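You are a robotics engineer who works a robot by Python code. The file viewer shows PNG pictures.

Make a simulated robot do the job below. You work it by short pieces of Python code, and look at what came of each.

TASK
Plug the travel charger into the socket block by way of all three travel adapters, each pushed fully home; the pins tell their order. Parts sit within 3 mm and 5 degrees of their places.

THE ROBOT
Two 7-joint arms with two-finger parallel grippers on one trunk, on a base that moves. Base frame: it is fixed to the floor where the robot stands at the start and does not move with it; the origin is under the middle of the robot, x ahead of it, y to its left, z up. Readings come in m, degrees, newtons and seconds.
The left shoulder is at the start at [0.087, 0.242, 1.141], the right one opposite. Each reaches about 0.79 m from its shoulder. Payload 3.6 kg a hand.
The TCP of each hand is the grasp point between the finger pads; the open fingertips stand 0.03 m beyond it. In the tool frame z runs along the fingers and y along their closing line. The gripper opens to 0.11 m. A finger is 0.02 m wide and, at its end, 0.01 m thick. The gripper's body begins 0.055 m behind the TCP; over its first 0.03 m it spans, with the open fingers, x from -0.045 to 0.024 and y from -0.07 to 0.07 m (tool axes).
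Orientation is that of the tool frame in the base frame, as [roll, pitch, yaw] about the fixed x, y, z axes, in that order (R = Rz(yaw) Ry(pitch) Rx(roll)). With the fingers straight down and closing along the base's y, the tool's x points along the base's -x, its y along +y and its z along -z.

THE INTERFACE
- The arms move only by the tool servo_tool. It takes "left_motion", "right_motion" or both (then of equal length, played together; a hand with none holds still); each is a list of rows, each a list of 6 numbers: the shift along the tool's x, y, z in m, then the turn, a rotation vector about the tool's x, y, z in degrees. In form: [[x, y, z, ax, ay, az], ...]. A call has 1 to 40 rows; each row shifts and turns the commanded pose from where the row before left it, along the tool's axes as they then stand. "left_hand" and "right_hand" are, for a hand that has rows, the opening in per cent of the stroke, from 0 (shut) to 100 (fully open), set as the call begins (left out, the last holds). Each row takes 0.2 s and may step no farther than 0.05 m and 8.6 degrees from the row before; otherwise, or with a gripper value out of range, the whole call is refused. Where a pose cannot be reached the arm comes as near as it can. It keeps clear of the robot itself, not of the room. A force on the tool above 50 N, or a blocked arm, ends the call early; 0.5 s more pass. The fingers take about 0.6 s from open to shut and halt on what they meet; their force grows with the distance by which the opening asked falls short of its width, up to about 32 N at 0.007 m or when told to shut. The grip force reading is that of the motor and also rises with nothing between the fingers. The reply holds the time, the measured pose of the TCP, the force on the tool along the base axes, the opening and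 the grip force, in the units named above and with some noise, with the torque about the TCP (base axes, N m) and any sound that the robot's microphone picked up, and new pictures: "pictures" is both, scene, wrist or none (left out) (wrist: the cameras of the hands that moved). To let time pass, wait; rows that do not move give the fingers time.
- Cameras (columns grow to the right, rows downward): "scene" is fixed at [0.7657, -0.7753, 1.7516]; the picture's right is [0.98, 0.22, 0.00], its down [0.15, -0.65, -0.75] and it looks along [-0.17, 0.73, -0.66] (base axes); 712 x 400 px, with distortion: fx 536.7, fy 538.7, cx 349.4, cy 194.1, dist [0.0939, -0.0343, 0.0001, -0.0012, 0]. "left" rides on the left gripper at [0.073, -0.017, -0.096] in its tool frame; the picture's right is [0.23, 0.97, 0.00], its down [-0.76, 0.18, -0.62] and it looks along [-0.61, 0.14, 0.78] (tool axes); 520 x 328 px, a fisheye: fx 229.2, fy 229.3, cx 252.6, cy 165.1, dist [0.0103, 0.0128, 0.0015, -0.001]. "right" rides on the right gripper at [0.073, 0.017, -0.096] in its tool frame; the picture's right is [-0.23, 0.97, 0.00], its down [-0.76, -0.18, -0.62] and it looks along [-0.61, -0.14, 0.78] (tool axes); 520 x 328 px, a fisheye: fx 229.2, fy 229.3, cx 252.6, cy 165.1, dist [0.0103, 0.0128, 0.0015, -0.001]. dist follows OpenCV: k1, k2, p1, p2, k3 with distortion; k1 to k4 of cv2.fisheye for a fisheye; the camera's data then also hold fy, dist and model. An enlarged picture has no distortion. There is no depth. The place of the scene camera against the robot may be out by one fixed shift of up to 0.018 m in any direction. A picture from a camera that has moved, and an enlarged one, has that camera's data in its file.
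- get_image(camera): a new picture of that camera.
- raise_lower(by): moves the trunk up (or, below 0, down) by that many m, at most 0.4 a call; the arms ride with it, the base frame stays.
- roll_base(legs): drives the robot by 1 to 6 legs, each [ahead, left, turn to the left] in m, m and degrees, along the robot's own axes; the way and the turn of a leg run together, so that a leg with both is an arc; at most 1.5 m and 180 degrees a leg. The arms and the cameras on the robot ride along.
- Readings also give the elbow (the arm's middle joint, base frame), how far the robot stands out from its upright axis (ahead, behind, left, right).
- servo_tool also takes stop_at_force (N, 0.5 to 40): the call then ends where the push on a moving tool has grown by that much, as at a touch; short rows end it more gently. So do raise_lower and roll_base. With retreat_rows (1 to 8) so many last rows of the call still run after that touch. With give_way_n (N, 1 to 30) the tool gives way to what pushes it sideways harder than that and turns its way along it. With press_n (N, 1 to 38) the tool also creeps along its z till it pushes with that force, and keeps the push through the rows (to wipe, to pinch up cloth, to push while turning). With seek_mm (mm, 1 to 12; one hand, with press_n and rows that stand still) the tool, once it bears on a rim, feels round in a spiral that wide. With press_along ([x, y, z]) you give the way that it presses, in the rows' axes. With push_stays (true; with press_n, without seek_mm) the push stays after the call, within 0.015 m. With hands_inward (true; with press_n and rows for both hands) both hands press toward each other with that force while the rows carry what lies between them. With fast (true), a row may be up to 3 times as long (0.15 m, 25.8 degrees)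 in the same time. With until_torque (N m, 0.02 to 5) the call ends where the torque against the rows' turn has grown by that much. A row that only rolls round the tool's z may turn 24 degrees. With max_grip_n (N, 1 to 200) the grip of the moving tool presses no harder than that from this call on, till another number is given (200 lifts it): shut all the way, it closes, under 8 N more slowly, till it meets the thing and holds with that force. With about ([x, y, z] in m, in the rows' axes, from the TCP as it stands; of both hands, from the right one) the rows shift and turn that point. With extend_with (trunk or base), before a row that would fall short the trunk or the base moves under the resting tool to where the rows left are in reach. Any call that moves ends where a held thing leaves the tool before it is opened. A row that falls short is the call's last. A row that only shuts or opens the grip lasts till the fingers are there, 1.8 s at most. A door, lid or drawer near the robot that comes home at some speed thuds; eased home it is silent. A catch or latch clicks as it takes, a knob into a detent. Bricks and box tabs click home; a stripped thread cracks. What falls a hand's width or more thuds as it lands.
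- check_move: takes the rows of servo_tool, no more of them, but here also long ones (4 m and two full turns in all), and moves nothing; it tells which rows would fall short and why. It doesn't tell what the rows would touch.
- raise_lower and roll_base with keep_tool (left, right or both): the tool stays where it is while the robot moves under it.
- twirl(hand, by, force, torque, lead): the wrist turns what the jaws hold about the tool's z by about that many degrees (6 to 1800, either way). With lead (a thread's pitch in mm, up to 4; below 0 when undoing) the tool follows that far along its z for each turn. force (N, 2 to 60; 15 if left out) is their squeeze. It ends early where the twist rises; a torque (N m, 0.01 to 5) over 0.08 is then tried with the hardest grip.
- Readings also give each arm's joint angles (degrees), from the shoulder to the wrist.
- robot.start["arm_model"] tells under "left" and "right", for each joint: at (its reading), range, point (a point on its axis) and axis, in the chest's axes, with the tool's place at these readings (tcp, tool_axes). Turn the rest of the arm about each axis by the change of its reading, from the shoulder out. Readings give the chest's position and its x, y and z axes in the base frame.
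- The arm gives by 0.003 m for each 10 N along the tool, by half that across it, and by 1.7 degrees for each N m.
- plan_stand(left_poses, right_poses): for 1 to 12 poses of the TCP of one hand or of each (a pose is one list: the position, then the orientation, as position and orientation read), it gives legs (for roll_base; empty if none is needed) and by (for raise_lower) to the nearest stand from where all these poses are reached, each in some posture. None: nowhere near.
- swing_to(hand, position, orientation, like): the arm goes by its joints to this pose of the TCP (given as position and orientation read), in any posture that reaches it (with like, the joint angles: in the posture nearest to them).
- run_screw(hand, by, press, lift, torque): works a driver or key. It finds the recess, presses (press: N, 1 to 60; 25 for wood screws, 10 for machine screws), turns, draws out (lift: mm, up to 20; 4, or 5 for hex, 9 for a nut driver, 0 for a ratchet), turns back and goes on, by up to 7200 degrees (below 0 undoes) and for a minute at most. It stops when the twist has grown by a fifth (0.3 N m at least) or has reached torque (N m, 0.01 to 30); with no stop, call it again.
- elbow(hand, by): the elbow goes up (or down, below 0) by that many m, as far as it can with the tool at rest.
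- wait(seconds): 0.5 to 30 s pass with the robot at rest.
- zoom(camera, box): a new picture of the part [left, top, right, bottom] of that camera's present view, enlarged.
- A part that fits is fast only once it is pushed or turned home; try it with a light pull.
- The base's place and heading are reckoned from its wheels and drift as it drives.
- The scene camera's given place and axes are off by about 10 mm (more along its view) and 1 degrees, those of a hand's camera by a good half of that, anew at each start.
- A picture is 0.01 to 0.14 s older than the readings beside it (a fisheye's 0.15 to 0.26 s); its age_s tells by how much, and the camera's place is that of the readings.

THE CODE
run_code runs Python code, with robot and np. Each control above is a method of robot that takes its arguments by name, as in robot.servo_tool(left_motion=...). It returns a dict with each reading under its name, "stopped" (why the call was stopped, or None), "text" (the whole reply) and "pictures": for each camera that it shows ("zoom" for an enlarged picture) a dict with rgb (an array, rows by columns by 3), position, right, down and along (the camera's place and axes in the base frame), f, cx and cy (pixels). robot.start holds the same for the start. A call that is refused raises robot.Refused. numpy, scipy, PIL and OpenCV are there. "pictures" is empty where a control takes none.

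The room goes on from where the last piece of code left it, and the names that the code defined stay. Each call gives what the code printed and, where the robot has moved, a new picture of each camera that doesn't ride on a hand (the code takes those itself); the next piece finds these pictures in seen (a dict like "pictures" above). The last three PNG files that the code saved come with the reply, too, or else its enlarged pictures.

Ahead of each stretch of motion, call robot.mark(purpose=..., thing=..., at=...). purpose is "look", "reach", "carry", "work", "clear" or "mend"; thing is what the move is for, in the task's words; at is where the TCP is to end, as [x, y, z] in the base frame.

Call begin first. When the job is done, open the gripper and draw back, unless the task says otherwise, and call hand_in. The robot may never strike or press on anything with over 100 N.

Request:
begin()

```text
The code runs in /workdir/runs/start0.
clock: 0.0
left_position: [0.4674, 0.3481, 1.1669]
left_orientation: [-180.0, -0.1, -179.9]
left_ft_force: [-0.5, -0.1, 0.1]
left_torque: [-0.01, -0.01, 0.01]
left_width: 0.1104
left_grasp_force: 0.0
left_joint angles: [147.1, 56.9, -113.0, 95.0, 163.9, -132.0, 84.8]
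left_elbow: [0.2305, 0.4879, 1.2712]
right_position: [0.4037, -0.0844, 1.132]
right_orientation: [180.0, 0.0, -179.9]
right_ft_force: [-0.2, 0.9, -0.3]
right_torque: [0.01, 0.0, -0.02]
right_width: 0.1101
right_grasp_force: 0.0
right_joint angles: [134.2, 28.1, -94.2, 109.1, -94.8, 111.8, -136.2]
right_elbow: [0.328, -0.3638, 1.2992]
trunk travel left (down, up): [-0.258, 0.505]
robot x, y, heading: [-0.0007, -0.0005, 0.0]
stands out: [0.516, 0.27, 0.562, 0.422]
chest position: [0.0673, 0.0001, 1.1448]
chest axes: [[0.9821, 0.0, -0.1881], [0.0, 1.0, -0.0001], [0.1881, 0.0001, 0.9821]]
at 0 s; pictures: scene
```

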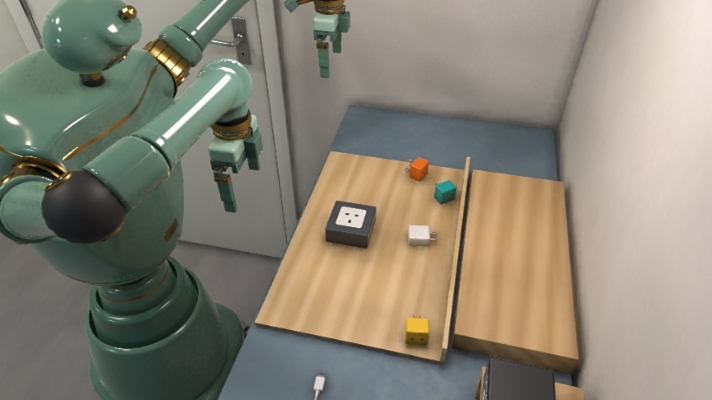

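```python
from PIL import Image
import json
def save(p,name):
    Image.fromarray(p['rgb']).save(name)
print(robot.start.keys())
print(robot.start['arm_model'])
r=robot.zoom(camera='scene',box=[310,140,490,260]); z1=r['pictures']['zoom']; save(z1,'z1.png')
print({k:v for k,v in z1.items() if k!='rgb'}, z1['rgb'].shape)
r=robot.get_image(camera='left'); L0=r['pictures']['left']; save(L0,'l.png')
r=robot.get_image(camera='right'); R0=r['pictures']['right']; save(R0,'r.png')
print({k:v for k,v in R0.items() if k!='rgb'})
print(r['text'])
```

```text
dict_keys(['stopped', 'text', 'clock', 'left_position', 'left_orientation', 'left_ft_force', 'left_torque', 'left_width', 'left_grasp_force', 'left_joint angles', 'left_elbow', 'right_position', 'right_orientation', 'right_ft_force', 'right_torque', 'right_width', 'right_grasp_force', 'right_joint angles', 'right_elbow', 'trunk travel left (down, up)', 'robot x, y, heading', 'stands out', 'chest position', 'chest axes', 'pictures', 'arm_model'])
{'left': {'at': [147.09, 56.93, -112.96, 95.03, 163.86, -131.98, 84.81], 'range': [[-66.0, 170.0], [-23.0, 147.0], [-147.0, 147.0], [2.0, 144.0], [-164.0, 164.0], [-164.0, 164.0], [-172.0, 172.0]], 'point': [[0.0193, 0.1736, 0.0002], [0.0193, 0.2416, 0.0002], [0.047, 0.32, 0.0431], [0.1335, 0.4884, 0.1559], [0.2102, 0.4585, 0.2067], [0.3507, 0.3461, 0.2839], [0.3611, 0.3461, 0.2299]], 'axis': [[0.0, -1.0, -0.0001], [-0.8398, -0.0001, 0.5429], [-0.2962, -0.838, -0.4583], [0.5958, 0.213, -0.7744], [-0.7177, 0.574, -0.3943], [-0.9413, -0.0804, 0.3279], [-0.1893, -0.0002, 0.9819]], 'slides': [False, False, False, False, False, False, False], 'tcp': [0.3867, 0.3462, 0.0973], 'tool_axes': [[-0.9819, -0.0023, -0.1893], [-0.0023, 1.0, -0.0002], [0.1893, 0.0002, -0.9819]]}, 'right': {'at': [134.24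, 28.12, -94.23, 109.05, -94.82, 111.78, -136.19], 'range': [[-66.0, 170.0], [-23.0, 147.0], [-147.0, 147.0], [2.0, 144.0], [-164.0, 164.0], [-164.0, 164.0], [-172.0, 172.0]], 'point': [[0.0193, -0.1738, 0.0002], [0.0193, -0.2418, 0.0001], [0.0784, -0.286, 0.0578], [0.2277, -0.3633, 0.2003], [0.2636, -0.2771, 0.2253], [0.295, -0.0841, 0.2369], [0.3054, -0.0841, 0.1829]], 'axis': [[0.0, -1.0, -0.0001], [0.6981, 0.0001, -0.716], [0.6315, -0.4714, 0.6157], [-0.6713, 0.065, 0.7383], [0.1606, 0.9852, 0.0593], [-0.4951, 0.6247, -0.6038], [0.1877, 0.0001, -0.9822]], 'slides': [False, False, False, False, False, False, False], 'tcp': [0.3307, -0.0841, 0.0503], 'tool_axes': [[-0.9822, -0.0004, -0.1877], [-0.0004, 1.0, 0.0], [0.1877, 0.0001, -0.9822]]}}
{'position': array([ 0.7657, -0.7753,  1.7516]), 'right': array([0.9752, 0.2212, 0.    ]), 'down': array([ 0.1463, -0.6453, -0.7498]), 'along': array([-0.1658,  0.7312, -0.6617]), 'f': 1788.3, 'cx': 188.6, 'cy': 179.3, 'age_s': 0.138} (398, 712, 3)
{'position': array([ 0.3306, -0.0663,  1.2276]), 'right': array([2.274e-01, 9.738e-01, 3.000e-04]), 'down': array([ 0.7618, -0.1781,  0.6229]), 'along': array([ 0.6066, -0.1414, -0.7823]), 'f': 229.2, 'cx': 252.6, 'cy': 165.1, 'fy': 229.3, 'dist': array([ 0.0103,  0.0128,  0.0015, -0.001 ]), 'model': 'fisheye', 'age_s': 0.159}
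taken
at 0 s; pictures: z1.png, l.png, r.png
```

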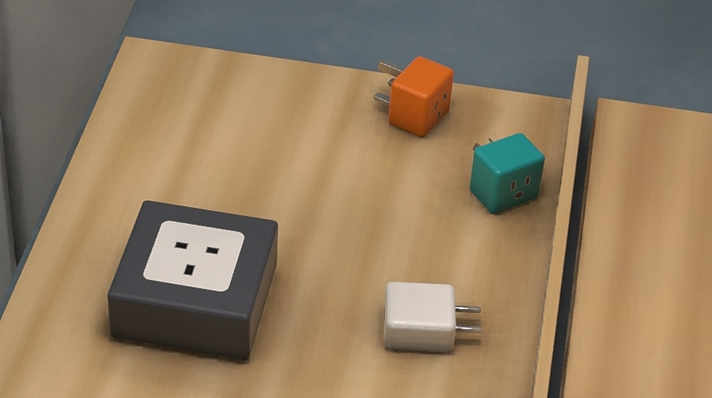

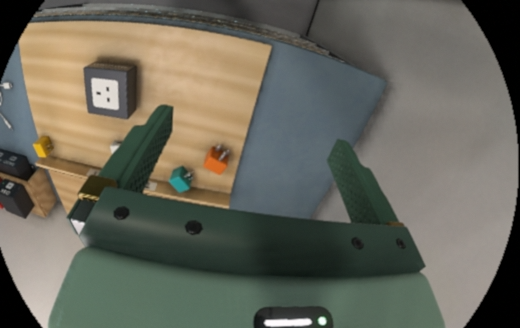

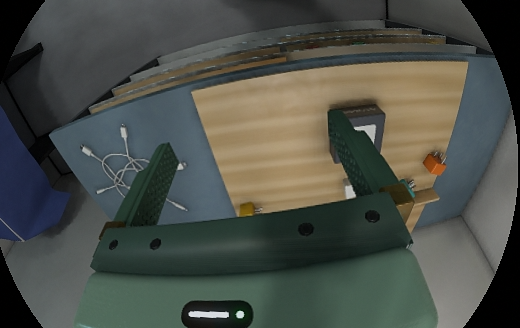

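```python
Z={}
for n,b in dict(orange=[390,145,450,190],teal=[415,170,475,215],white=[392,212,452,257],yellow=[388,308,448,353],sock=[310,190,395,255]).items():
    r=robot.zoom(camera='scene',box=b); Z[n]=r['pictures']['zoom']; print(n,Z[n]['rgb'].shape,Z[n]['f'],Z[n]['cx'],Z[n]['cy'])
def mont(ims,name,cols=2):
    h=max(i.shape[0] for i in ims); w=max(i.shape[1] for i in ims)
    rows=(len(ims)+cols-1)//cols
    M=np.zeros((h*rows,w*cols,3),np.uint8)
    for k,i in enumerate(ims):
        M[(k//cols)*h:(k//cols)*h+i.shape[0],(k%cols)*w:(k%cols)*w+i.shape[1]]=i
    Image.fromarray(M).save(name)
mont([Z[n]['rgb'] for n in ['orange','teal','white','yellow']],'a.png')
save(Z['sock'],'b.png')
r=robot.zoom(camera='left',box=[150,125,250,205]); ZL=r['pictures']['zoom']; save(ZL,'c.png')
```

```text
orange (398, 712, 3) 4763.3 -269.3 433.9
teal (398, 712, 3) 4763.3 -490.0 212.9
white (398, 712, 3) 4763.3 -286.8 -157.9
yellow (398, 712, 3) 4816.2 -255.7 -1011.6
sock (398, 712, 3) 3298.2 337.1 25.1
at 0 s; pictures: a.png, b.png, c.png
```

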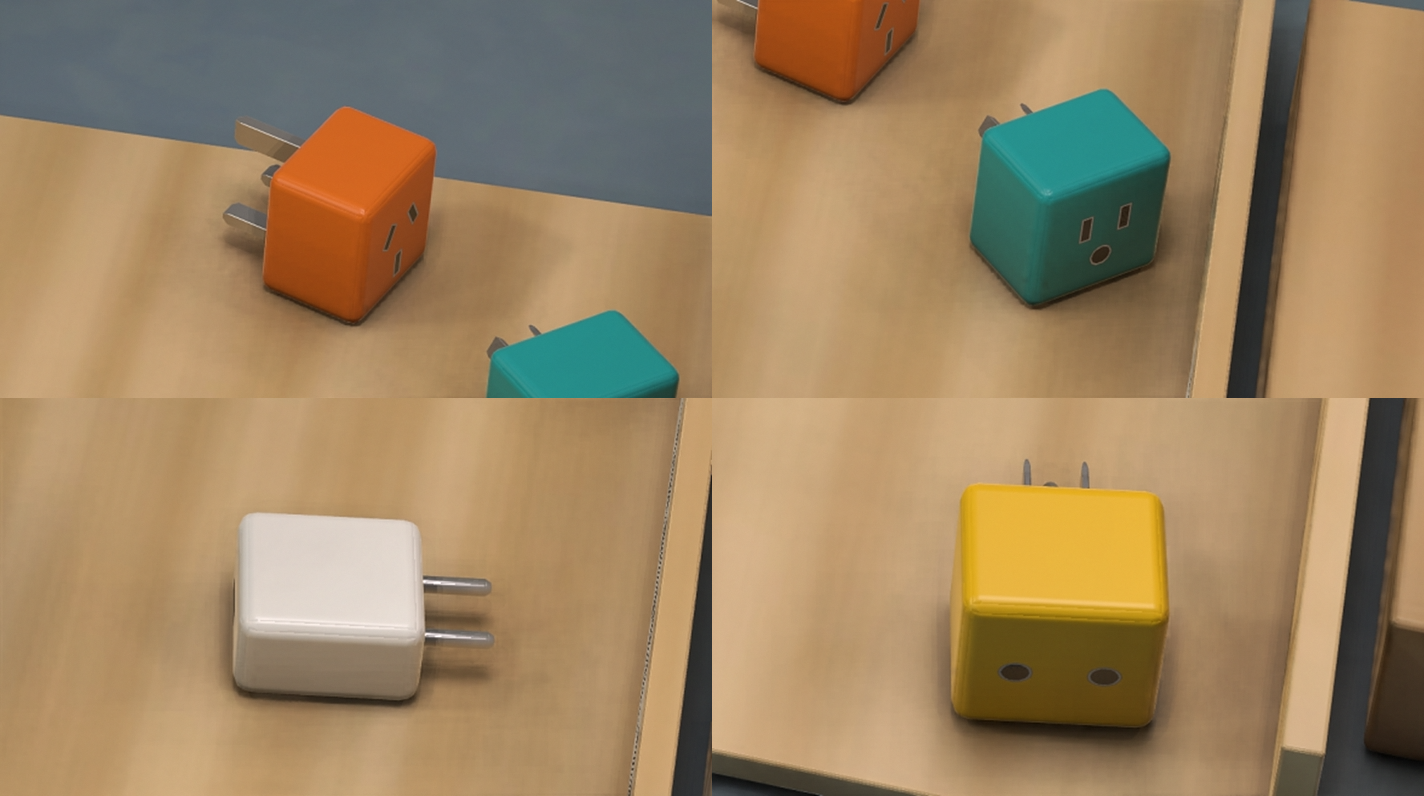

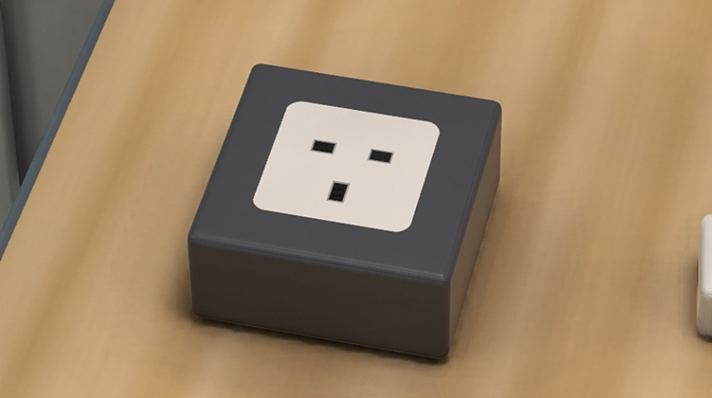

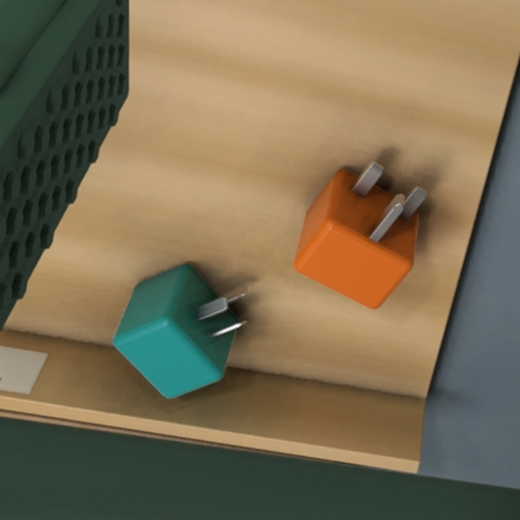

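```python
def zoom(cam,box):
    return robot.zoom(camera=cam,box=[float(b) for b in box])['pictures']['zoom']
ZLs=zoom('left',[70,50,150,130]); ZLy=zoom('left',[15,115,85,185]); ZLl=zoom('left',[100,135,180,215])
ZRs=zoom('right',[320,95,400,175]); ZRo=zoom('right',[385,135,465,215]); ZRy=zoom('right',[220,180,280,240])
for z in (ZLs,ZLy,ZRs,ZRo): print({k:v for k,v in z.items() if k!='rgb'},z['rgb'].shape)
mont([ZLs['rgb'],ZLy['rgb'],ZLl['rgb']],'a.png',3)
mont([ZRs['rgb'],ZRo['rgb'],ZRy['rgb']],'b.png',3)
print({k:v for k,v in robot.start['pictures']['scene'].items() if k!='rgb'})
```

```text
{'position': array([0.3942, 0.3287, 1.2638]), 'right': array([-2.283e-01,  9.735e-01,  6.000e-04]), 'down': array([0.7605, 0.178 , 0.6244]), 'along': array([ 0.6078,  0.143 , -0.7811]), 'f': 813.8, 'cx': 912.5, 'cy': 614.7, 'age_s': 0.252} (520, 520, 3)
{'position': array([0.3942, 0.3287, 1.2638]), 'right': array([-2.283e-01,  9.735e-01,  6.000e-04]), 'down': array([0.7605, 0.178 , 0.6244]), 'along': array([ 0.6078,  0.143 , -0.7811]), 'f': 691.3, 'cx': 1132.9, 'cy': 332.7, 'age_s': 0.252} (520, 520, 3)
{'position': array([ 0.3306, -0.0663,  1.2276]), 'right': array([2.274e-01, 9.738e-01, 3.000e-04]), 'down': array([ 0.7618, -0.1781,  0.6229]), 'along': array([ 0.6066, -0.1414, -0.7823]), 'f': 1111.7, 'cx': -336.5, 'cy': 435.6, 'age_s': 0.159} (520, 520, 3)
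{'position': array([ 0.3306, -0.0663,  1.2276]), 'right': array([2.274e-01, 9.738e-01, 3.000e-04]), 'down': array([ 0.7618, -0.1781,  0.6229]), 'along': array([ 0.6066, -0.1414, -0.7823]), 'f': 778.5, 'cx': -504.8, 'cy': 211.1, 'age_s': 0.159} (520, 520, 3)
{'position': array([ 0.7657, -0.7753,  1.7516]), 'right': array([0.9752, 0.2212, 0.    ]), 'down': array([ 0.1463, -0.6453, -0.7498]), 'along': array([-0.1658,  0.7312, -0.6617]), 'f': 536.7, 'cx': 349.4, 'cy': 194.1, 'fy': 538.7, 'dist': array([ 0.0939, -0.0343,  0.0001, -0.0012,  0.    ]), 'model': 'radial', 'age_s': 0.138}
at 0 s; pictures: a.png, b.png
```

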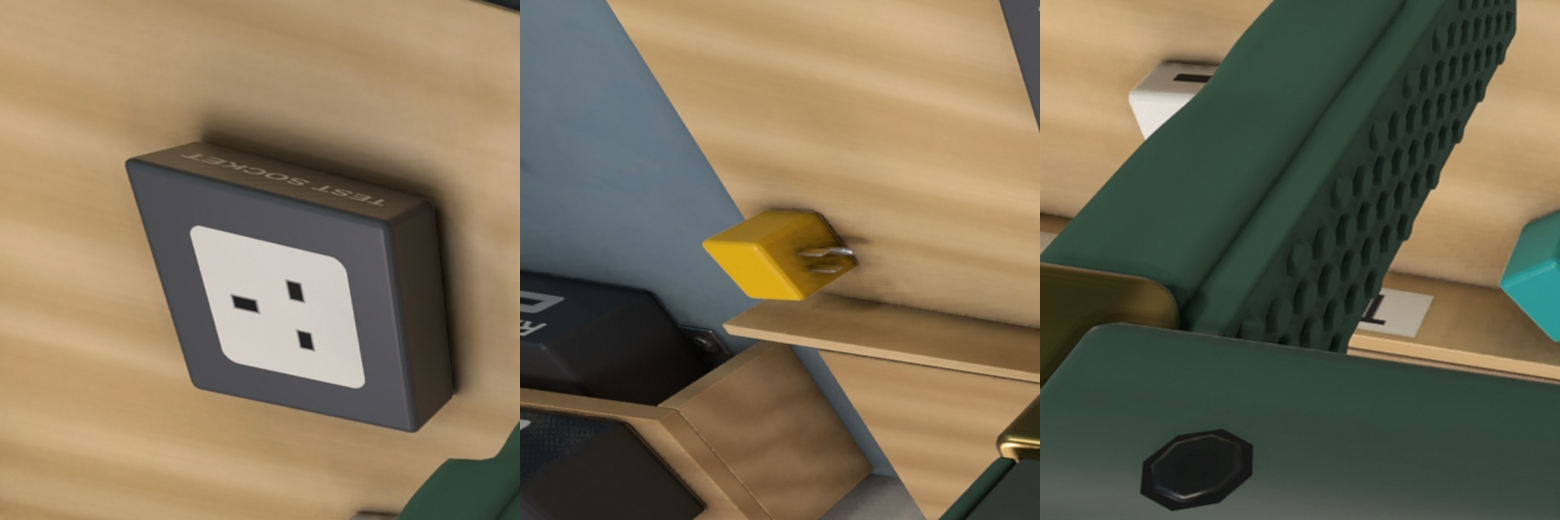

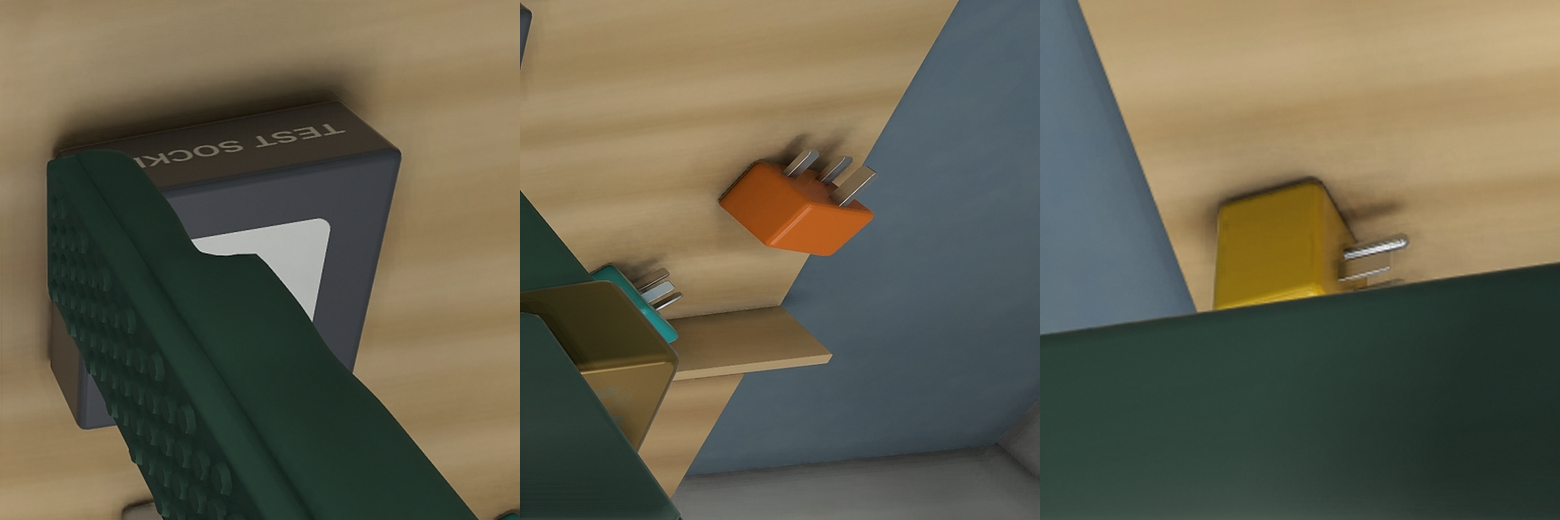

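```python
import cv2
from scipy.spatial.transform import Rotation as Rot
from scipy.optimize import least_squares
np.set_printoptions(precision=4,suppress=True,linewidth=160)
def camR(p):
    M=np.array([p['right'],p['down'],p['along']],float).T
    u,s,vt=np.linalg.svd(M); return u@vt
def ray(p,uv):
    uv=np.array(uv,float)
    if 'model' in p and p.get('dist') is not None:
        K=np.array([[p['f'],0,p['cx']],[0,p.get('fy',p['f']),p['cy']],[0,0,1]])
        if p['model']=='fisheye': n=cv2.fisheye.undistortPoints(uv.reshape(1,1,2),K,np.array(p['dist'],float)).ravel()
        else: n=cv2.undistortPoints(uv.reshape(1,1,2),K,np.array(p['dist'],float)).ravel()
    else: n=np.array([(uv[0]-p['cx'])/p['f'],(uv[1]-p['cy'])/p['f']])
    d=camR(p)@np.array([n[0],n[1],1.]); return np.array(p['position'],float),d/np.linalg.norm(d)
def proj(p,X):
    X=np.atleast_2d(np.array(X,float)); c=(X-p['position'])@camR(p)
    if 'model' in p and p.get('dist') is not None:
        K=np.array([[p['f'],0,p['cx']],[0,p.get('fy',p['f']),p['cy']],[0,0,1]])
        if p['model']=='fisheye': return cv2.fisheye.projectPoints(c.reshape(-1,1,3),np.zeros(3),np.zeros(3),K,np.array(p['dist'],float))[0].reshape(-1,2)
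        return cv2.projectPoints(c,np.zeros(3),np.zeros(3),K,np.array(p['dist'],float))[0].reshape(-1,2)
    return np.c_[p['f']*c[:,0]/c[:,2]+p['cx'],p['f']*c[:,1]/c[:,2]+p['cy']]
def tri(obs):
    A=np.zeros((3,3));b=np.zeros(3);rs=[ray(p,uv) for p,uv in obs]
    for o,d in rs:
        M=np.eye(3)-np.outer(d,d);A+=M;b+=M@o
    X=np.linalg.solve(A,b)
    return X,np.array([np.linalg.norm(np.cross(X-o,d)) for o,d in rs])
def onz(p,uv,z):
    o,d=ray(p,uv); return o+d*(z-o[2])/d[2]
S=Z['sock']
print('holeL',tri([(S,(323,147)),(ZLs,(295,291))]))
print('holeR',tri([(S,(380.5,156.5)),(ZLs,(306,340))]))
print('earth',tri([(S,(338.5,192)),(ZLs,(245,303))]))
print('corner -x+y top',tri([(S,(255,64)),(ZLs,(387,224)),(ZRs,(401,150))]),tri([(ZLs,(387,224)),(ZRs,(401,150))]))
print('corner -x-y top',tri([(S,(188,238)),(ZLs,(125,160))]))
print('corner +x-y top',tri([(S,(449,281)),(ZLs,(194,387)),(ZRs,(80,428))]),tri([(ZLs,(194,387)),(ZRs,(80,428))]))
print('corner +x+y top',tri([(S,(502,102)),(ZLs,(415,432))]))
print('corner -x+y bot',tri([(ZLs,(434,203)),(ZRs,(338,99))]))
print('corner -x-y bot',tri([(S,(192,315)),(ZLs,(203,141))]))
S0=robot.start['pictures']['scene']
print('board corner',tri([(S0,(331,151)),(L0,(272,44)),(R0,(467,62))]),tri([(L0,(272,44)),(R0,(467,62))]))
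print('board corner',tri([(S0,(256,322)),(L0,(19,22)),(R0,(192,91))]))
print('rail top',tri([(z1,(583,56)),(ZL,(419,468)),(ZRo,(311,357))]),tri([(ZL,(419,468)),(ZRo,(311,357))]))
print('orange top -x-y',tri([(Z['orange'],(272,180)),(ZL,(329,222)),(ZRo,(288,203))]),tri([(ZL,(329,222)),(ZRo,(288,203))]))
```

```text
holeL (array([0.5626, 0.0948, 0.9022]), array([0.0004, 0.0004]))
holeR (array([0.5846, 0.0946, 0.9022]), array([0.0004, 0.0004]))
earth (array([0.5733, 0.0725, 0.9022]), array([0.0007, 0.0007]))
corner -x+y top (array([0.5274, 0.1327, 0.8976]), array([0.0046, 0.0024, 0.0055])) (array([0.5304, 0.1308, 0.8901]), array([0.0013, 0.0013]))
corner -x-y top (array([0.5247, 0.0396, 0.8999]), array([0.0006, 0.0006]))
corner +x-y top (array([0.6218, 0.0338, 0.8984]), array([0.0052, 0.0019, 0.0061])) (array([0.6262, 0.03  , 0.8904]), array([0.0009, 0.0009]))
corner +x+y top (array([0.6225, 0.1351, 0.9007]), array([0.001, 0.001]))
corner -x+y bot (array([0.531, 0.131, 0.847]), array([0.001, 0.001]))
corner -x-y bot (array([0.5242, 0.0415, 0.8572]), array([0.0008, 0.0008]))
board corner (array([0.4519, 0.374 , 0.8518]), array([0.0061, 0.0062, 0.0091])) (array([0.4534, 0.3756, 0.8418]), array([0.0062, 0.0062]))
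board corner (array([ 0.4388, -0.197 ,  0.8519]), array([0.0059, 0.0033, 0.0031]))
rail top (array([0.823 , 0.3667, 0.8982]), array([0.0074, 0.0042, 0.0102])) (array([0.8421, 0.3725, 0.8818]), array([0.0011, 0.0011]))
orange top -x-y (array([0.6823, 0.3052, 0.8944]), array([0.0066, 0.0037, 0.0088])) (array([0.6935, 0.3077, 0.8808]), array([0.0016, 0.0016]))
at 0 s; pictures: none, as the robot has not moved
```

```python
g1=zoom('scene',[150,90,330,220]); g2=zoom('scene',[260,0,400,90]); g3=zoom('scene',[380,270,610,400]); g4=zoom('scene',[60,220,330,400])
mont([g1['rgb'],g2['rgb'],g3['rgb'],g4['rgb']],'a.png')
for n,p,uv in [('edge',S0,(218,398)),('edge',S0,(350,106)),('far',S0,(555,127)),('railend',S0,(443,360))]:
    print(n,onz(p,uv,0.845))
print(onz(S0,(245,335),0.0),onz(S0,(240,325),0.2))
```

```text
edge [ 0.4324 -0.353   0.845 ]
edge [0.4487 0.6312 0.845 ]
far [1.0604 0.6483 0.845 ]
railend [ 0.8138 -0.1919  0.845 ]
[ 0.1197  0.292  -0.    ] [0.1625 0.2035 0.2   ]
at 0 s; pictures: a.png
```

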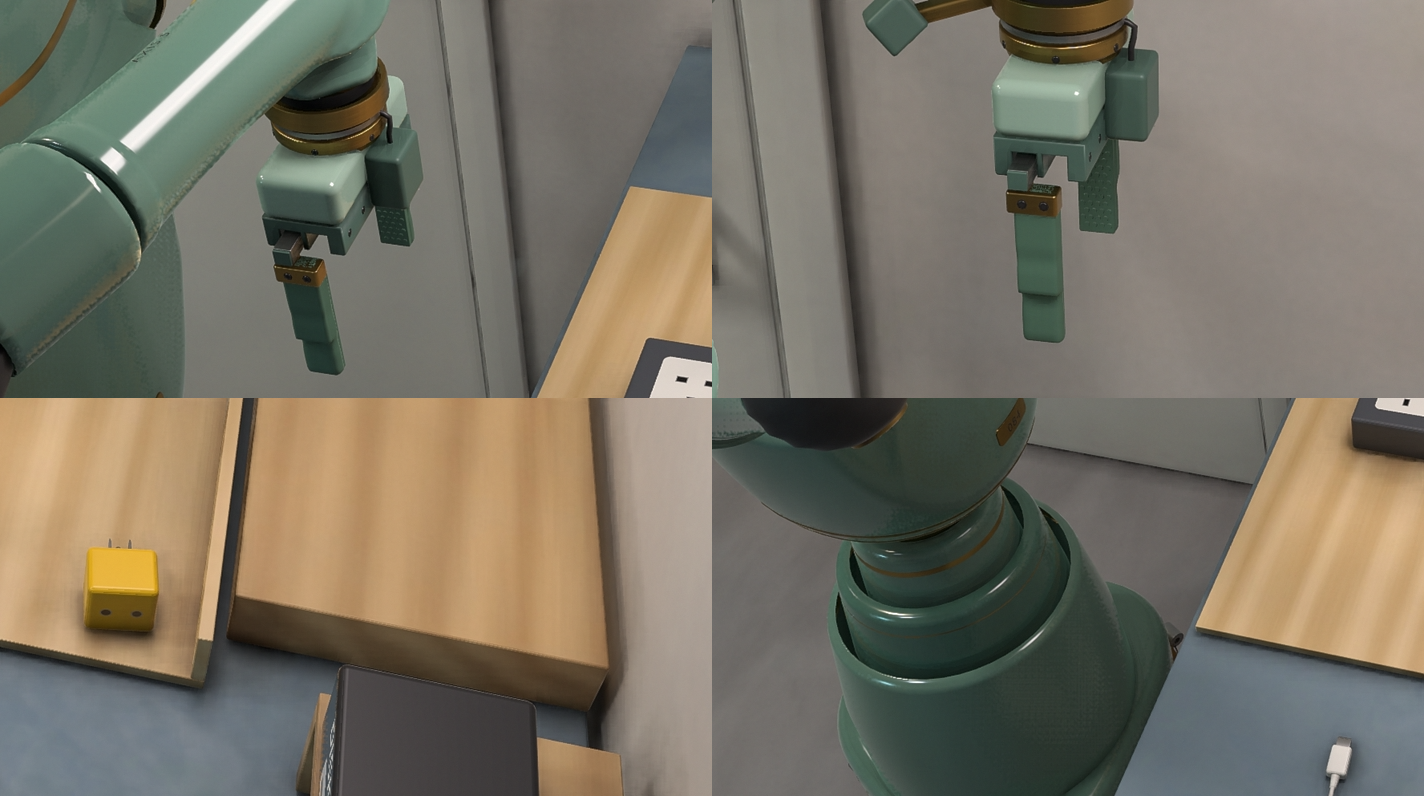

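```python
from scipy.spatial import ConvexHull
from scipy import ndimage as ndi
def fib(n):
    i=np.arange(n)+.5; ph=np.arccos(1-2*i/n); th=np.pi*(1+5**.5)*i
    return np.c_[np.cos(th)*np.sin(ph),np.sin(th)*np.sin(ph),np.cos(ph)]
SG=np.array([[a,b,c] for a in(-1,1) for b in(-1,1) for c in(-1,1)],float)
def sil(p,C,R,dims,r):
    # outline of a rounded box in a pinhole picture
    cs=C+(SG*(np.array(dims)/2-r))@R.T
    pts=[]; an=np.linspace(0,2*np.pi,32,endpoint=False); Rc=camR(p)
    for c in cs:
        d=c-p['position']; d/=np.linalg.norm(d); e1=np.cross(d,Rc[:,1]); e1/=np.linalg.norm(e1); e2=np.cross(d,e1)
        pts.append(c+r*(np.outer(np.cos(an),e1)+np.outer(np.sin(an),e2)))
    uv=proj(p,np.vstack(pts)); return uv[ConvexHull(uv).vertices]
def sdist(poly,q):
    e=np.roll(poly,-1,0)-poly; n=np.c_[e[:,1],-e[:,0]]; n/=np.linalg.norm(n,axis=1)[:,None]+1e-12
    return ((q[:,None,:]-poly[None])*n[None]).sum(2).max(1)
def cmask(rgb,name):
    h=cv2.cvtColor(cv2.GaussianBlur(rgb,(0,0),0.8),cv2.COLOR_RGB2HSV).astype(float)
    H,Sa,V=h[...,0]*2,h[...,1]/255,h[...,2]/255
    if name=='orange': m=(H<30)&(Sa>0.70)&(V>0.2)
    if name=='teal': m=(H>160)&(H<195)&(Sa>0.35)
    if name=='yellow': m=(H>36)&(H<60)&(Sa>0.66)
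    if name=='white': m=(Sa<0.27)&(V>0.4)
    m=ndi.binary_opening(m,iterations=2); l,n=ndi.label(m)
    if n==0: return m
    k=np.argmax(ndi.sum(m,l,range(1,n+1)))+1
    return ndi.binary_fill_holes(l==k)
def contour(m,step=4):
    c=max(cv2.findContours(m.astype(np.uint8),cv2.RETR_EXTERNAL,cv2.CHAIN_APPROX_NONE)[0],key=len)[:,0,:].astype(float)
    c=c[(c[:,0]>1)&(c[:,1]>1)&(c[:,0]<m.shape[1]-2)&(c[:,1]<m.shape[0]-2)]
    return c[::step]
views=[('orange',Z['orange'],'scene'),('orange',ZL,'left'),('orange',ZRo,'right'),('teal',Z['teal'],'scene'),('teal',ZL,'left'),('yellow',Z['yellow'],'scene'),('yellow',ZLy,'left'),('white',Z['white'],'scene')]
ims=[];CT=[]
for n,p,c in views:
    ct=contour(cmask(p['rgb'],n)); CT.append(ct); im=p['rgb'].copy()
    for u in ct: cv2.circle(im,(int(u[0]),int(u[1])),1,(255,0,255),-1)
    cx,cy=ct.mean(0).astype(int); im=np.pad(im,((170,170),(170,170),(0,0)))[cy:cy+340,cx:cx+340]; ims.append(im)
mont(ims,'a.png',4)
```

```text
at 0 s; pictures: a.png
```

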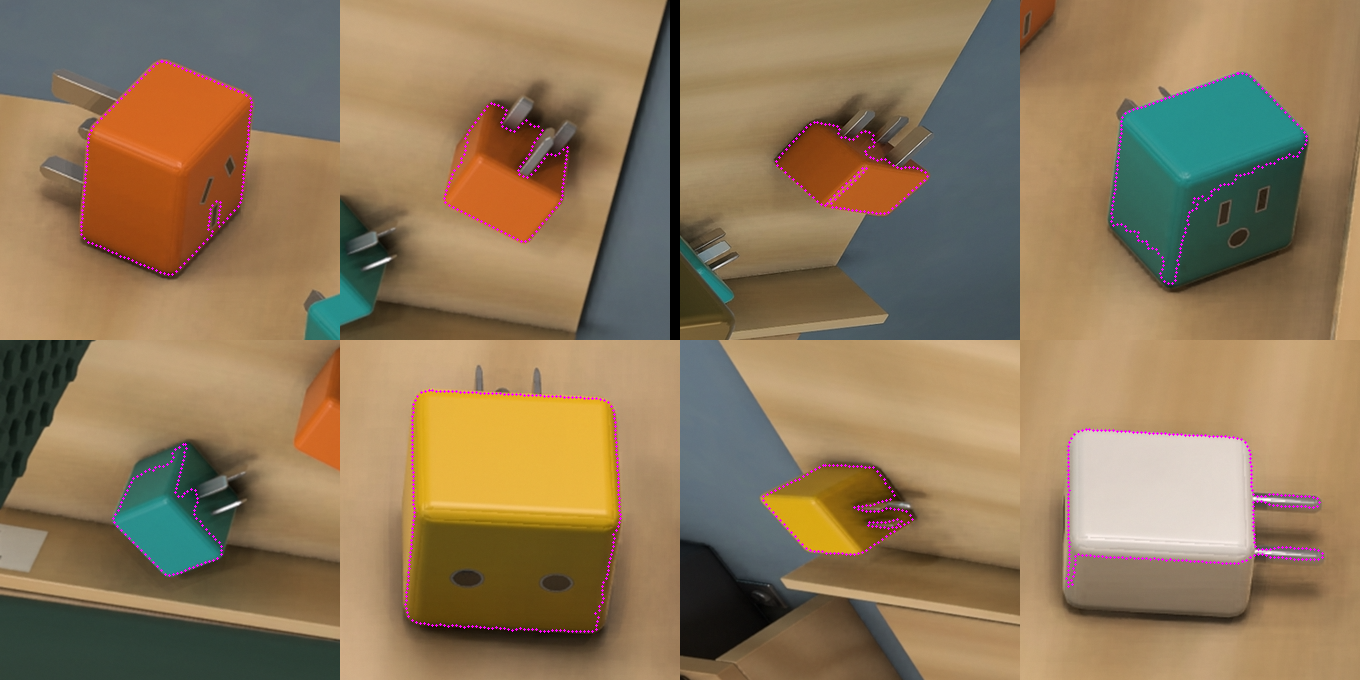

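```python
def Rz(d): return Rot.from_euler('z',d,degrees=True).as_matrix()
def adj(p,off):
    # off: shift (camera axes, m) and turn (camera axes, rad)
    R=camR(p); q=dict(p); q['position']=np.array(p['position'])+R@off[:3]; R2=R@Rot.from_rotvec(off[3:]).as_matrix()
    q['right'],q['down'],q['along']=R2.T; return q
def edges(p,poly,w=6,step=6,minstr=2.0):
    lab=cv2.GaussianBlur(cv2.cvtColor(p['rgb'].astype(np.float32)/255,cv2.COLOR_RGB2Lab),(0,0),0.9)
    cl=np.vstack([poly,poly[:1]]); s=np.r_[0,np.cumsum(np.linalg.norm(np.diff(cl,axis=0),axis=1))]
    out=[]; t=np.arange(-w,w+.01,.25)
    for si in np.arange(0,s[-1],step):
        k=min(np.searchsorted(s,si,side='right')-1,len(poly)-1); e=cl[k+1]-cl[k]; L=np.linalg.norm(e); q=cl[k]+e*(si-s[k])/L; n=np.array([e[1],-e[0]])/L
        P=q+np.outer(t,n)
        if P.min()<1 or P[:,0].max()>lab.shape[1]-2 or P[:,1].max()>lab.shape[0]-2: continue
        v=np.stack([ndi.map_coordinates(lab[...,c],[P[:,1],P[:,0]],order=1) for c in range(3)],1)*[0.5,1,1]
        g=np.linalg.norm(v[4:]-v[:-4],axis=1); j=np.argmax(g)
        if g[j]>minstr and 0<j<len(g)-1: out.append(P[j+2])
    return np.array(out).reshape(-1,2)
# point features shared between the cameras
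PF=[[('scene',S,(323,147)),('left',ZLs,(295,291))],[('scene',S,(380.5,156.5)),('left',ZLs,(306,340))],[('scene',S,(338.5,192)),('left',ZLs,(245,303))],
 [('scene',z1,(583,56)),('left',ZL,(419,468)),('right',ZRo,(311,357))]]
names=['orange','teal','yellow','white','sock']
par=dict(orange=[.70,.315,160,.032,.042,.042,.003],teal=[.775,.24,127,.032,.04,.04,.003],yellow=[.765,-.155,92,.032,.04,.04,.003],white=[.735,.10,10,.045,.034,.028,.003],sock=[.574,.085,0,.098,.098,.043,.003])
def box(v,z0): return np.array([v[0],v[1],z0+v[5]/2]),Rz(v[2]),v[3:6],v[6]
# start: scene only
z0=0.857
hull=dict(orange=[(343,107),(433,141),(425,253),(356,322),(264,284),(272,180)],teal=[(393,89),(457,150),(443,260),(322,306),(259,245),(272,134)],yellow=[(254,87),(447,96),(456,212),(440,325),(243,316),(249,200)],white=[(245,115),(414,124),(424,235),(414,299),(240,291),(233,270)])
for n in hull:
    q=np.array(hull[n],float); v0=np.array(par[n])
    def f(v):
        v=np.r_[v,.003]; pl=sil(Z[n],*box(v,z0)); cs=proj(Z[n],box(v,z0)[0]+(SG*(v[3:6]/2-.001))@Rz(v[2]).T)
        return np.r_[sdist(pl,q),[np.linalg.norm(cs-u,axis=1).min() for u in q],(v[3:6]-v0[3:6])*300]
    c=onz(Z[n],q.mean(0),z0+.02); v0[:2]=c[:2]
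    s=least_squares(f,v0[:6],x_scale=[.01,.01,10,.01,.01,.01],loss='soft_l1'); par[n]=list(s.x)+[.003]; print(n,s.x,s.cost)
```

```text
orange [  0.7018   0.3246 157.921    0.0332   0.0428   0.0421] 10.868956609649933
teal [  0.7752   0.2484 131.3008   0.0327   0.043    0.0422] 10.403493465827271
yellow [ 0.7585 -0.1647 99.4283  0.0312  0.0431  0.0438] 29.68877419167598
white [0.7304 0.0957 8.7744 0.0466 0.042  0.0259] 30.399318432963934
at 0 s; pictures: none, as the robot has not moved
```

```python
views=[('orange',Z['orange'],'scene'),('orange',ZL,'left'),('orange',ZRo,'right'),('teal',Z['teal'],'scene'),('teal',ZL,'left'),('yellow',Z['yellow'],'scene'),('yellow',ZLy,'left'),('white',Z['white'],'scene'),('sock',S,'scene'),('sock',ZLs,'left')]
PF+=[[('left',ZLs,(387,224)),('right',ZRs,(401,150)),('scene',S,(255,64))],[('scene',S,(449,281)),('left',ZLs,(194,387)),('right',ZRs,(80,428))],[('left',ZLs,(434,203)),('right',ZRs,(338,99))],
 [('scene',Z['orange'],(272,180)),('left',ZL,(329,222)),('right',ZRo,(288,203))]]
cams=['scene','left','right']
def unpack(x):
    off={c:x[6*i:6*i+6] for i,c in enumerate(cams)}; z0=x[18]; pr={n:x[19+7*i:26+7*i] for i,n in enumerate(names)}
    return off,z0,pr
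x=np.r_[np.zeros(18),0.857,np.concatenate([par[n] for n in names])]
sig=np.r_[[.006,.006,.009,.01,.01,.01],[.0035]*3,[.006]*3,[.0035]*3,[.006]*3]
def res(x,E):
    off,z0,pr=unpack(x); r=[x[:18]/sig]
    for (n,p,c),e in zip(views,E):
        if len(e): r.append(sdist(sil(adj(p,off[c]),*box(pr[n],z0)),e)/2.5)
    for ob in PF:
        o=[(adj(p,off[c]),uv) for c,p,uv in ob]; X,_=tri(o)
        for p,uv in o: r.append((proj(p,X)[0]-uv)/1.5)
    r.append([(pr[n][6]-.003)/.001 for n in names])
    return np.concatenate(r)
xs=np.r_[sig,.01,np.tile([.01,.01,10,.01,.01,.01,.002],5)]
for w in (14,8,5,4):
    off,z0,pr=unpack(x)
    E=[edges(adj(p,off[c]),sil(adj(p,off[c]),*box(pr[n],z0)),w=w) for n,p,c in views]
    s=least_squares(res,x,args=(E,),x_scale=xs,loss='cauchy',f_scale=1.5,max_nfev=12); x=s.x
off,z0,pr=unpack(x); print(off,z0)
for n in names: print(n,pr[n])
ims=[]
for n,p,c in views:
    pl=sil(adj(p,off[c]),*box(pr[n],z0)); im=p['rgb'].copy(); cv2.polylines(im,[(pl*16).astype(np.int32)],True,(255,0,255),1,cv2.LINE_AA,4)
    cx,cy=pl.mean(0).astype(int); ims.append(np.pad(im,((180,180),(180,180),(0,0)))[cy:cy+360,cx:cx+360])
mont(ims,'a.png',4)
for ob in PF[:4]: print(tri([(adj(p,off[c]),uv) for c,p,uv in ob]))
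```

```text
{'scene': array([ 0.0002, -0.0024, -0.0064, -0.0093, -0.0009,  0.0112]), 'left': array([-0.0051,  0.    ,  0.0033,  0.008 ,  0.0082,  0.0098]), 'right': array([ 0.002 , -0.0018, -0.0029,  0.    ,  0.0029, -0.0136])} 0.8448121191939251
orange [  0.7035   0.3199 156.9583   0.0339   0.0435   0.0434   0.0042]
teal [  0.7769   0.2432 129.2443   0.033    0.043    0.0435   0.0032]
yellow [ 0.7574 -0.1699 98.7732  0.0334  0.0437  0.0446  0.0042]
white [0.7311 0.0883 7.5734 0.0471 0.043  0.0297 0.004 ]
sock [ 0.5731  0.0839 -1.1819  0.0985  0.0991  0.0467  0.0024]
(array([0.5623, 0.0916, 0.8924]), array([0.0001, 0.0001]))
(array([0.5844, 0.0913, 0.8921]), array([0.0001, 0.0001]))
(array([0.5729, 0.0693, 0.8924]), array([0.0002, 0.0002]))
(array([0.8236, 0.3694, 0.8882]), array([0.0001, 0.0006, 0.0006]))
at 0 s; pictures: a.png
```

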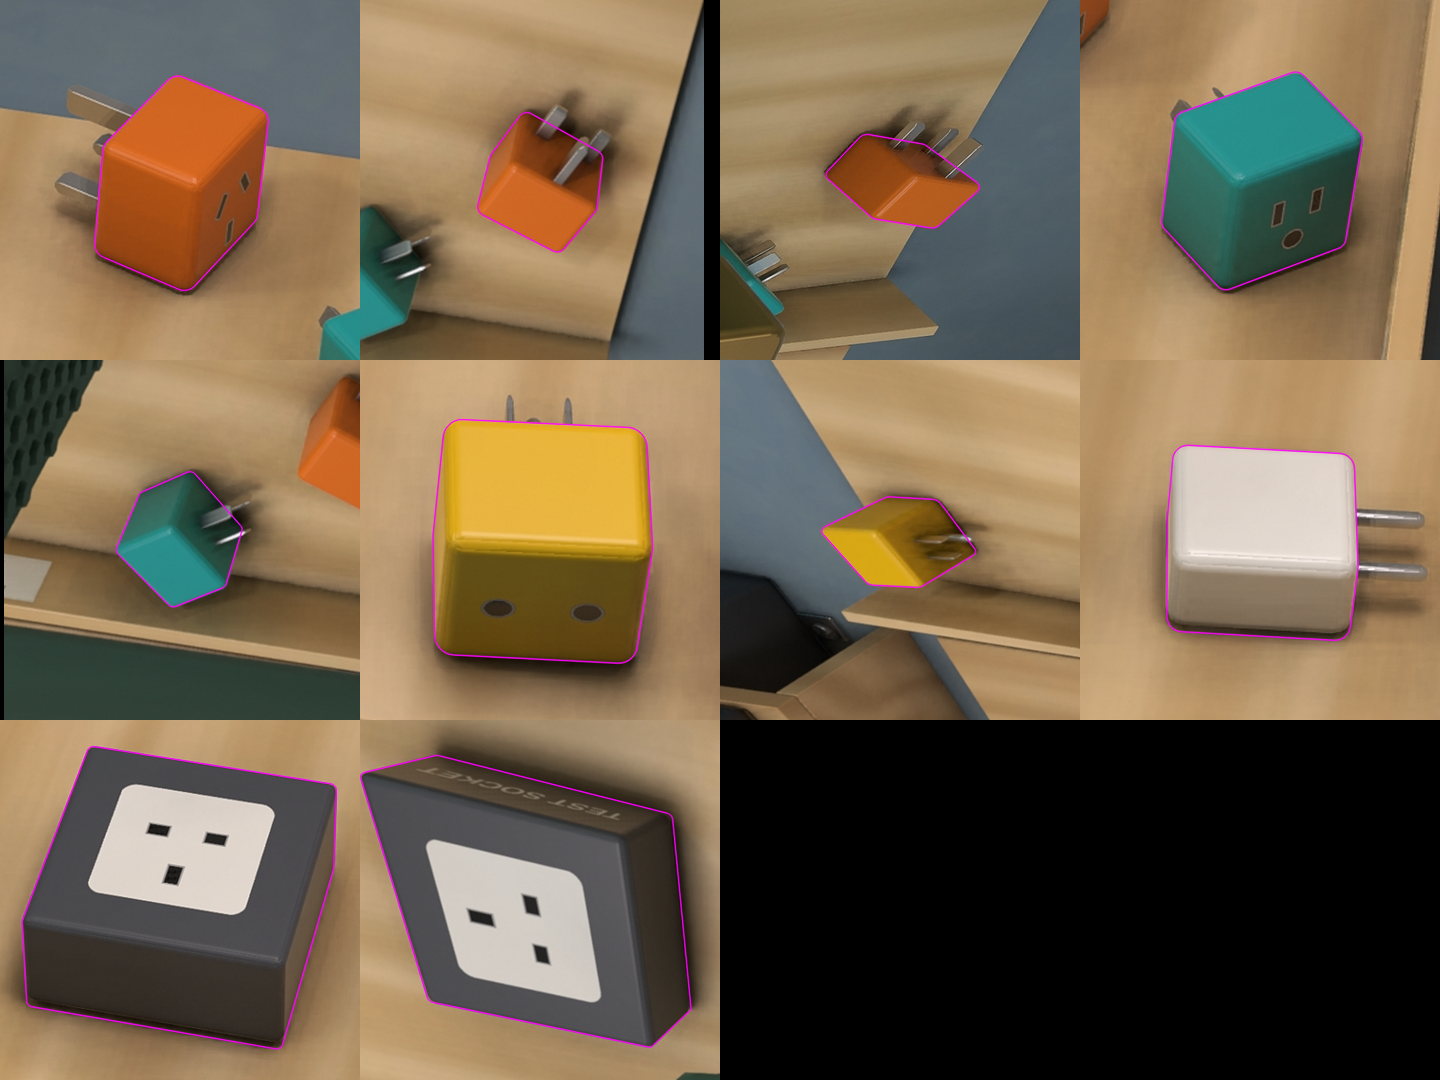

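```python
OFF=dict(off); Z0=z0; PR={n:np.array(pr[n]) for n in names}
def T(R,p):
    M=np.eye(4);M[:3,:3]=R;M[:3,3]=p;return M
def rpy(R): return Rot.from_matrix(R).as_euler('xyz',degrees=True)
def pose6(M): return [float(v) for v in np.r_[M[:3,3],rpy(M[:3,:3])]]
def Tof(r,h): return T(Rot.from_euler('xyz',r[h+'_orientation'],degrees=True).as_matrix(),r[h+'_position'])
inv=np.linalg.inv
def G(th,side=1,back=0.02):
    s,c=np.sin(np.radians(th)),np.cos(np.radians(th))
    z=np.array([s,0,-c]); xx=side*np.array([c,0,s]); return T(np.c_[xx,np.cross(z,xx),z],-back*z)
def Plie(n): v=PR[n]; return T(Rz(v[2]),[v[0],v[1],Z0+v[5]/2])
Rins=np.array([[0,0,-1.],[1,0,0],[0,-1,0]]).T
def Pins(k,flip=False): return T(Rz(-1.2+180*flip)@Rins,[.573,.084,.892+.0165+.033*k+(.007 if k==3 else 0)])
order=['orange','teal','yellow','white']
for h in ('left','right'):
  for side in (1,-1):
    for k,n in enumerate(order):
        th=10 if n=='white' else 28
        ps=[pose6(Plie(n)@G(th,side)),pose6(Pins(k)@G(th,side))]
        r=robot.plan_stand(**{h+'_poses':ps}); print(h,side,n,r['text'][:200].replace('\n',' | '))
```

```text
left 1 orange legs: [[0.225, 0.0, 0.0], [0.0, 0.0, -15.0]] | by: 0.0
left 1 teal legs: [[0.225, 0.0, 0.0], [0.0, 0.0, -15.0]] | by: 0.0
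left 1 yellow legs: [[0.15, -0.225, 0.0], [0.0, 0.0, -15.0]] | by: -0.1
left 1 white legs: [[0.075, -0.075, 0.0], [0.0, 0.0, -15.0]] | by: 0.0
left -1 orange legs: [[0.225, 0.0, 0.0], [0.0, 0.0, -15.0]] | by: 0.0
left -1 teal legs: [[0.225, 0.0, 0.0], [0.0, 0.0, -15.0]] | by: 0.0
left -1 yellow legs: [[0.15, -0.225, 0.0], [0.0, 0.0, -15.0]] | by: -0.1
left -1 white legs: [[0.075, -0.075, 0.0], [0.0, 0.0, -15.0]] | by: 0.0
right 1 orange legs: [[0.225, 0.3, 0.0], [0.0, 0.0, 15.0]] | by: 0.0
right 1 teal legs: [[0.225, 0.3, 0.0], [0.0, 0.0, 15.0]] | by: 0.0
right 1 yellow legs: [[0.225, 0.0, 0.0]] | by: 0.0
right 1 white legs: [[0.225, 0.075, 0.0]] | by: 0.0
right -1 orange legs: [[0.225, 0.3, 0.0], [0.0, 0.0, 15.0]] | by: 0.0
right -1 teal legs: [[0.225, 0.3, 0.0], [0.0, 0.0, 15.0]] | by: 0.0
right -1 yellow legs: [[0.225, 0.0, 0.0]] | by: 0.0
right -1 white legs: [[0.225, 0.075, 0.0]] | by: 0.0
at 0 s; pictures: scene
```

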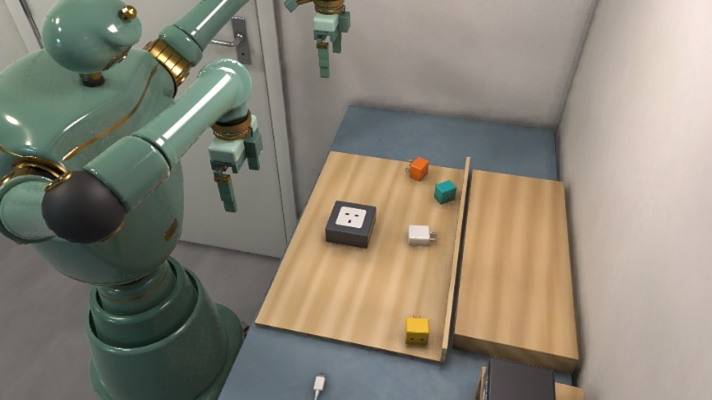

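```python
c1=zoom('right',[170,0,370,110]); c2=zoom('left',[130,0,330,110]); c3=zoom('scene',[70,200,310,400]); c4=zoom('right',[20,10,220,160])
mont([c1['rgb'],c2['rgb'],c3['rgb'],c4['rgb']],'a.png')
for z in (c1,c2,c3,c4): print(z['rgb'].shape)
Sa=adj(S0,OFF['scene'])
for uv in [(218,398),(350,106),(256,322),(331,151)]: print(onz(Sa,uv,0.835))
print(robot.check_move(left_motion=[[-0.25,0,0.2,0,0,0]])['text'])
```

```text
(520, 520, 3)
(520, 520, 3)
(398, 712, 3)
(520, 520, 3)
[ 0.425  -0.3576  0.835 ]
[0.4521 0.6242 0.835 ]
[ 0.4362 -0.1935  0.835 ]
[0.4488 0.3884 0.835 ]
left hand would fall short: row 1 (row 1: the arm is stretched; short by 0.049 m and 0.0 degrees; the last pose is in reach with the trunk moved by -0.15 m; with extend_with the robot looks for a place from which the rows are in reach)
at 0 s; pictures: scene, a.png
```

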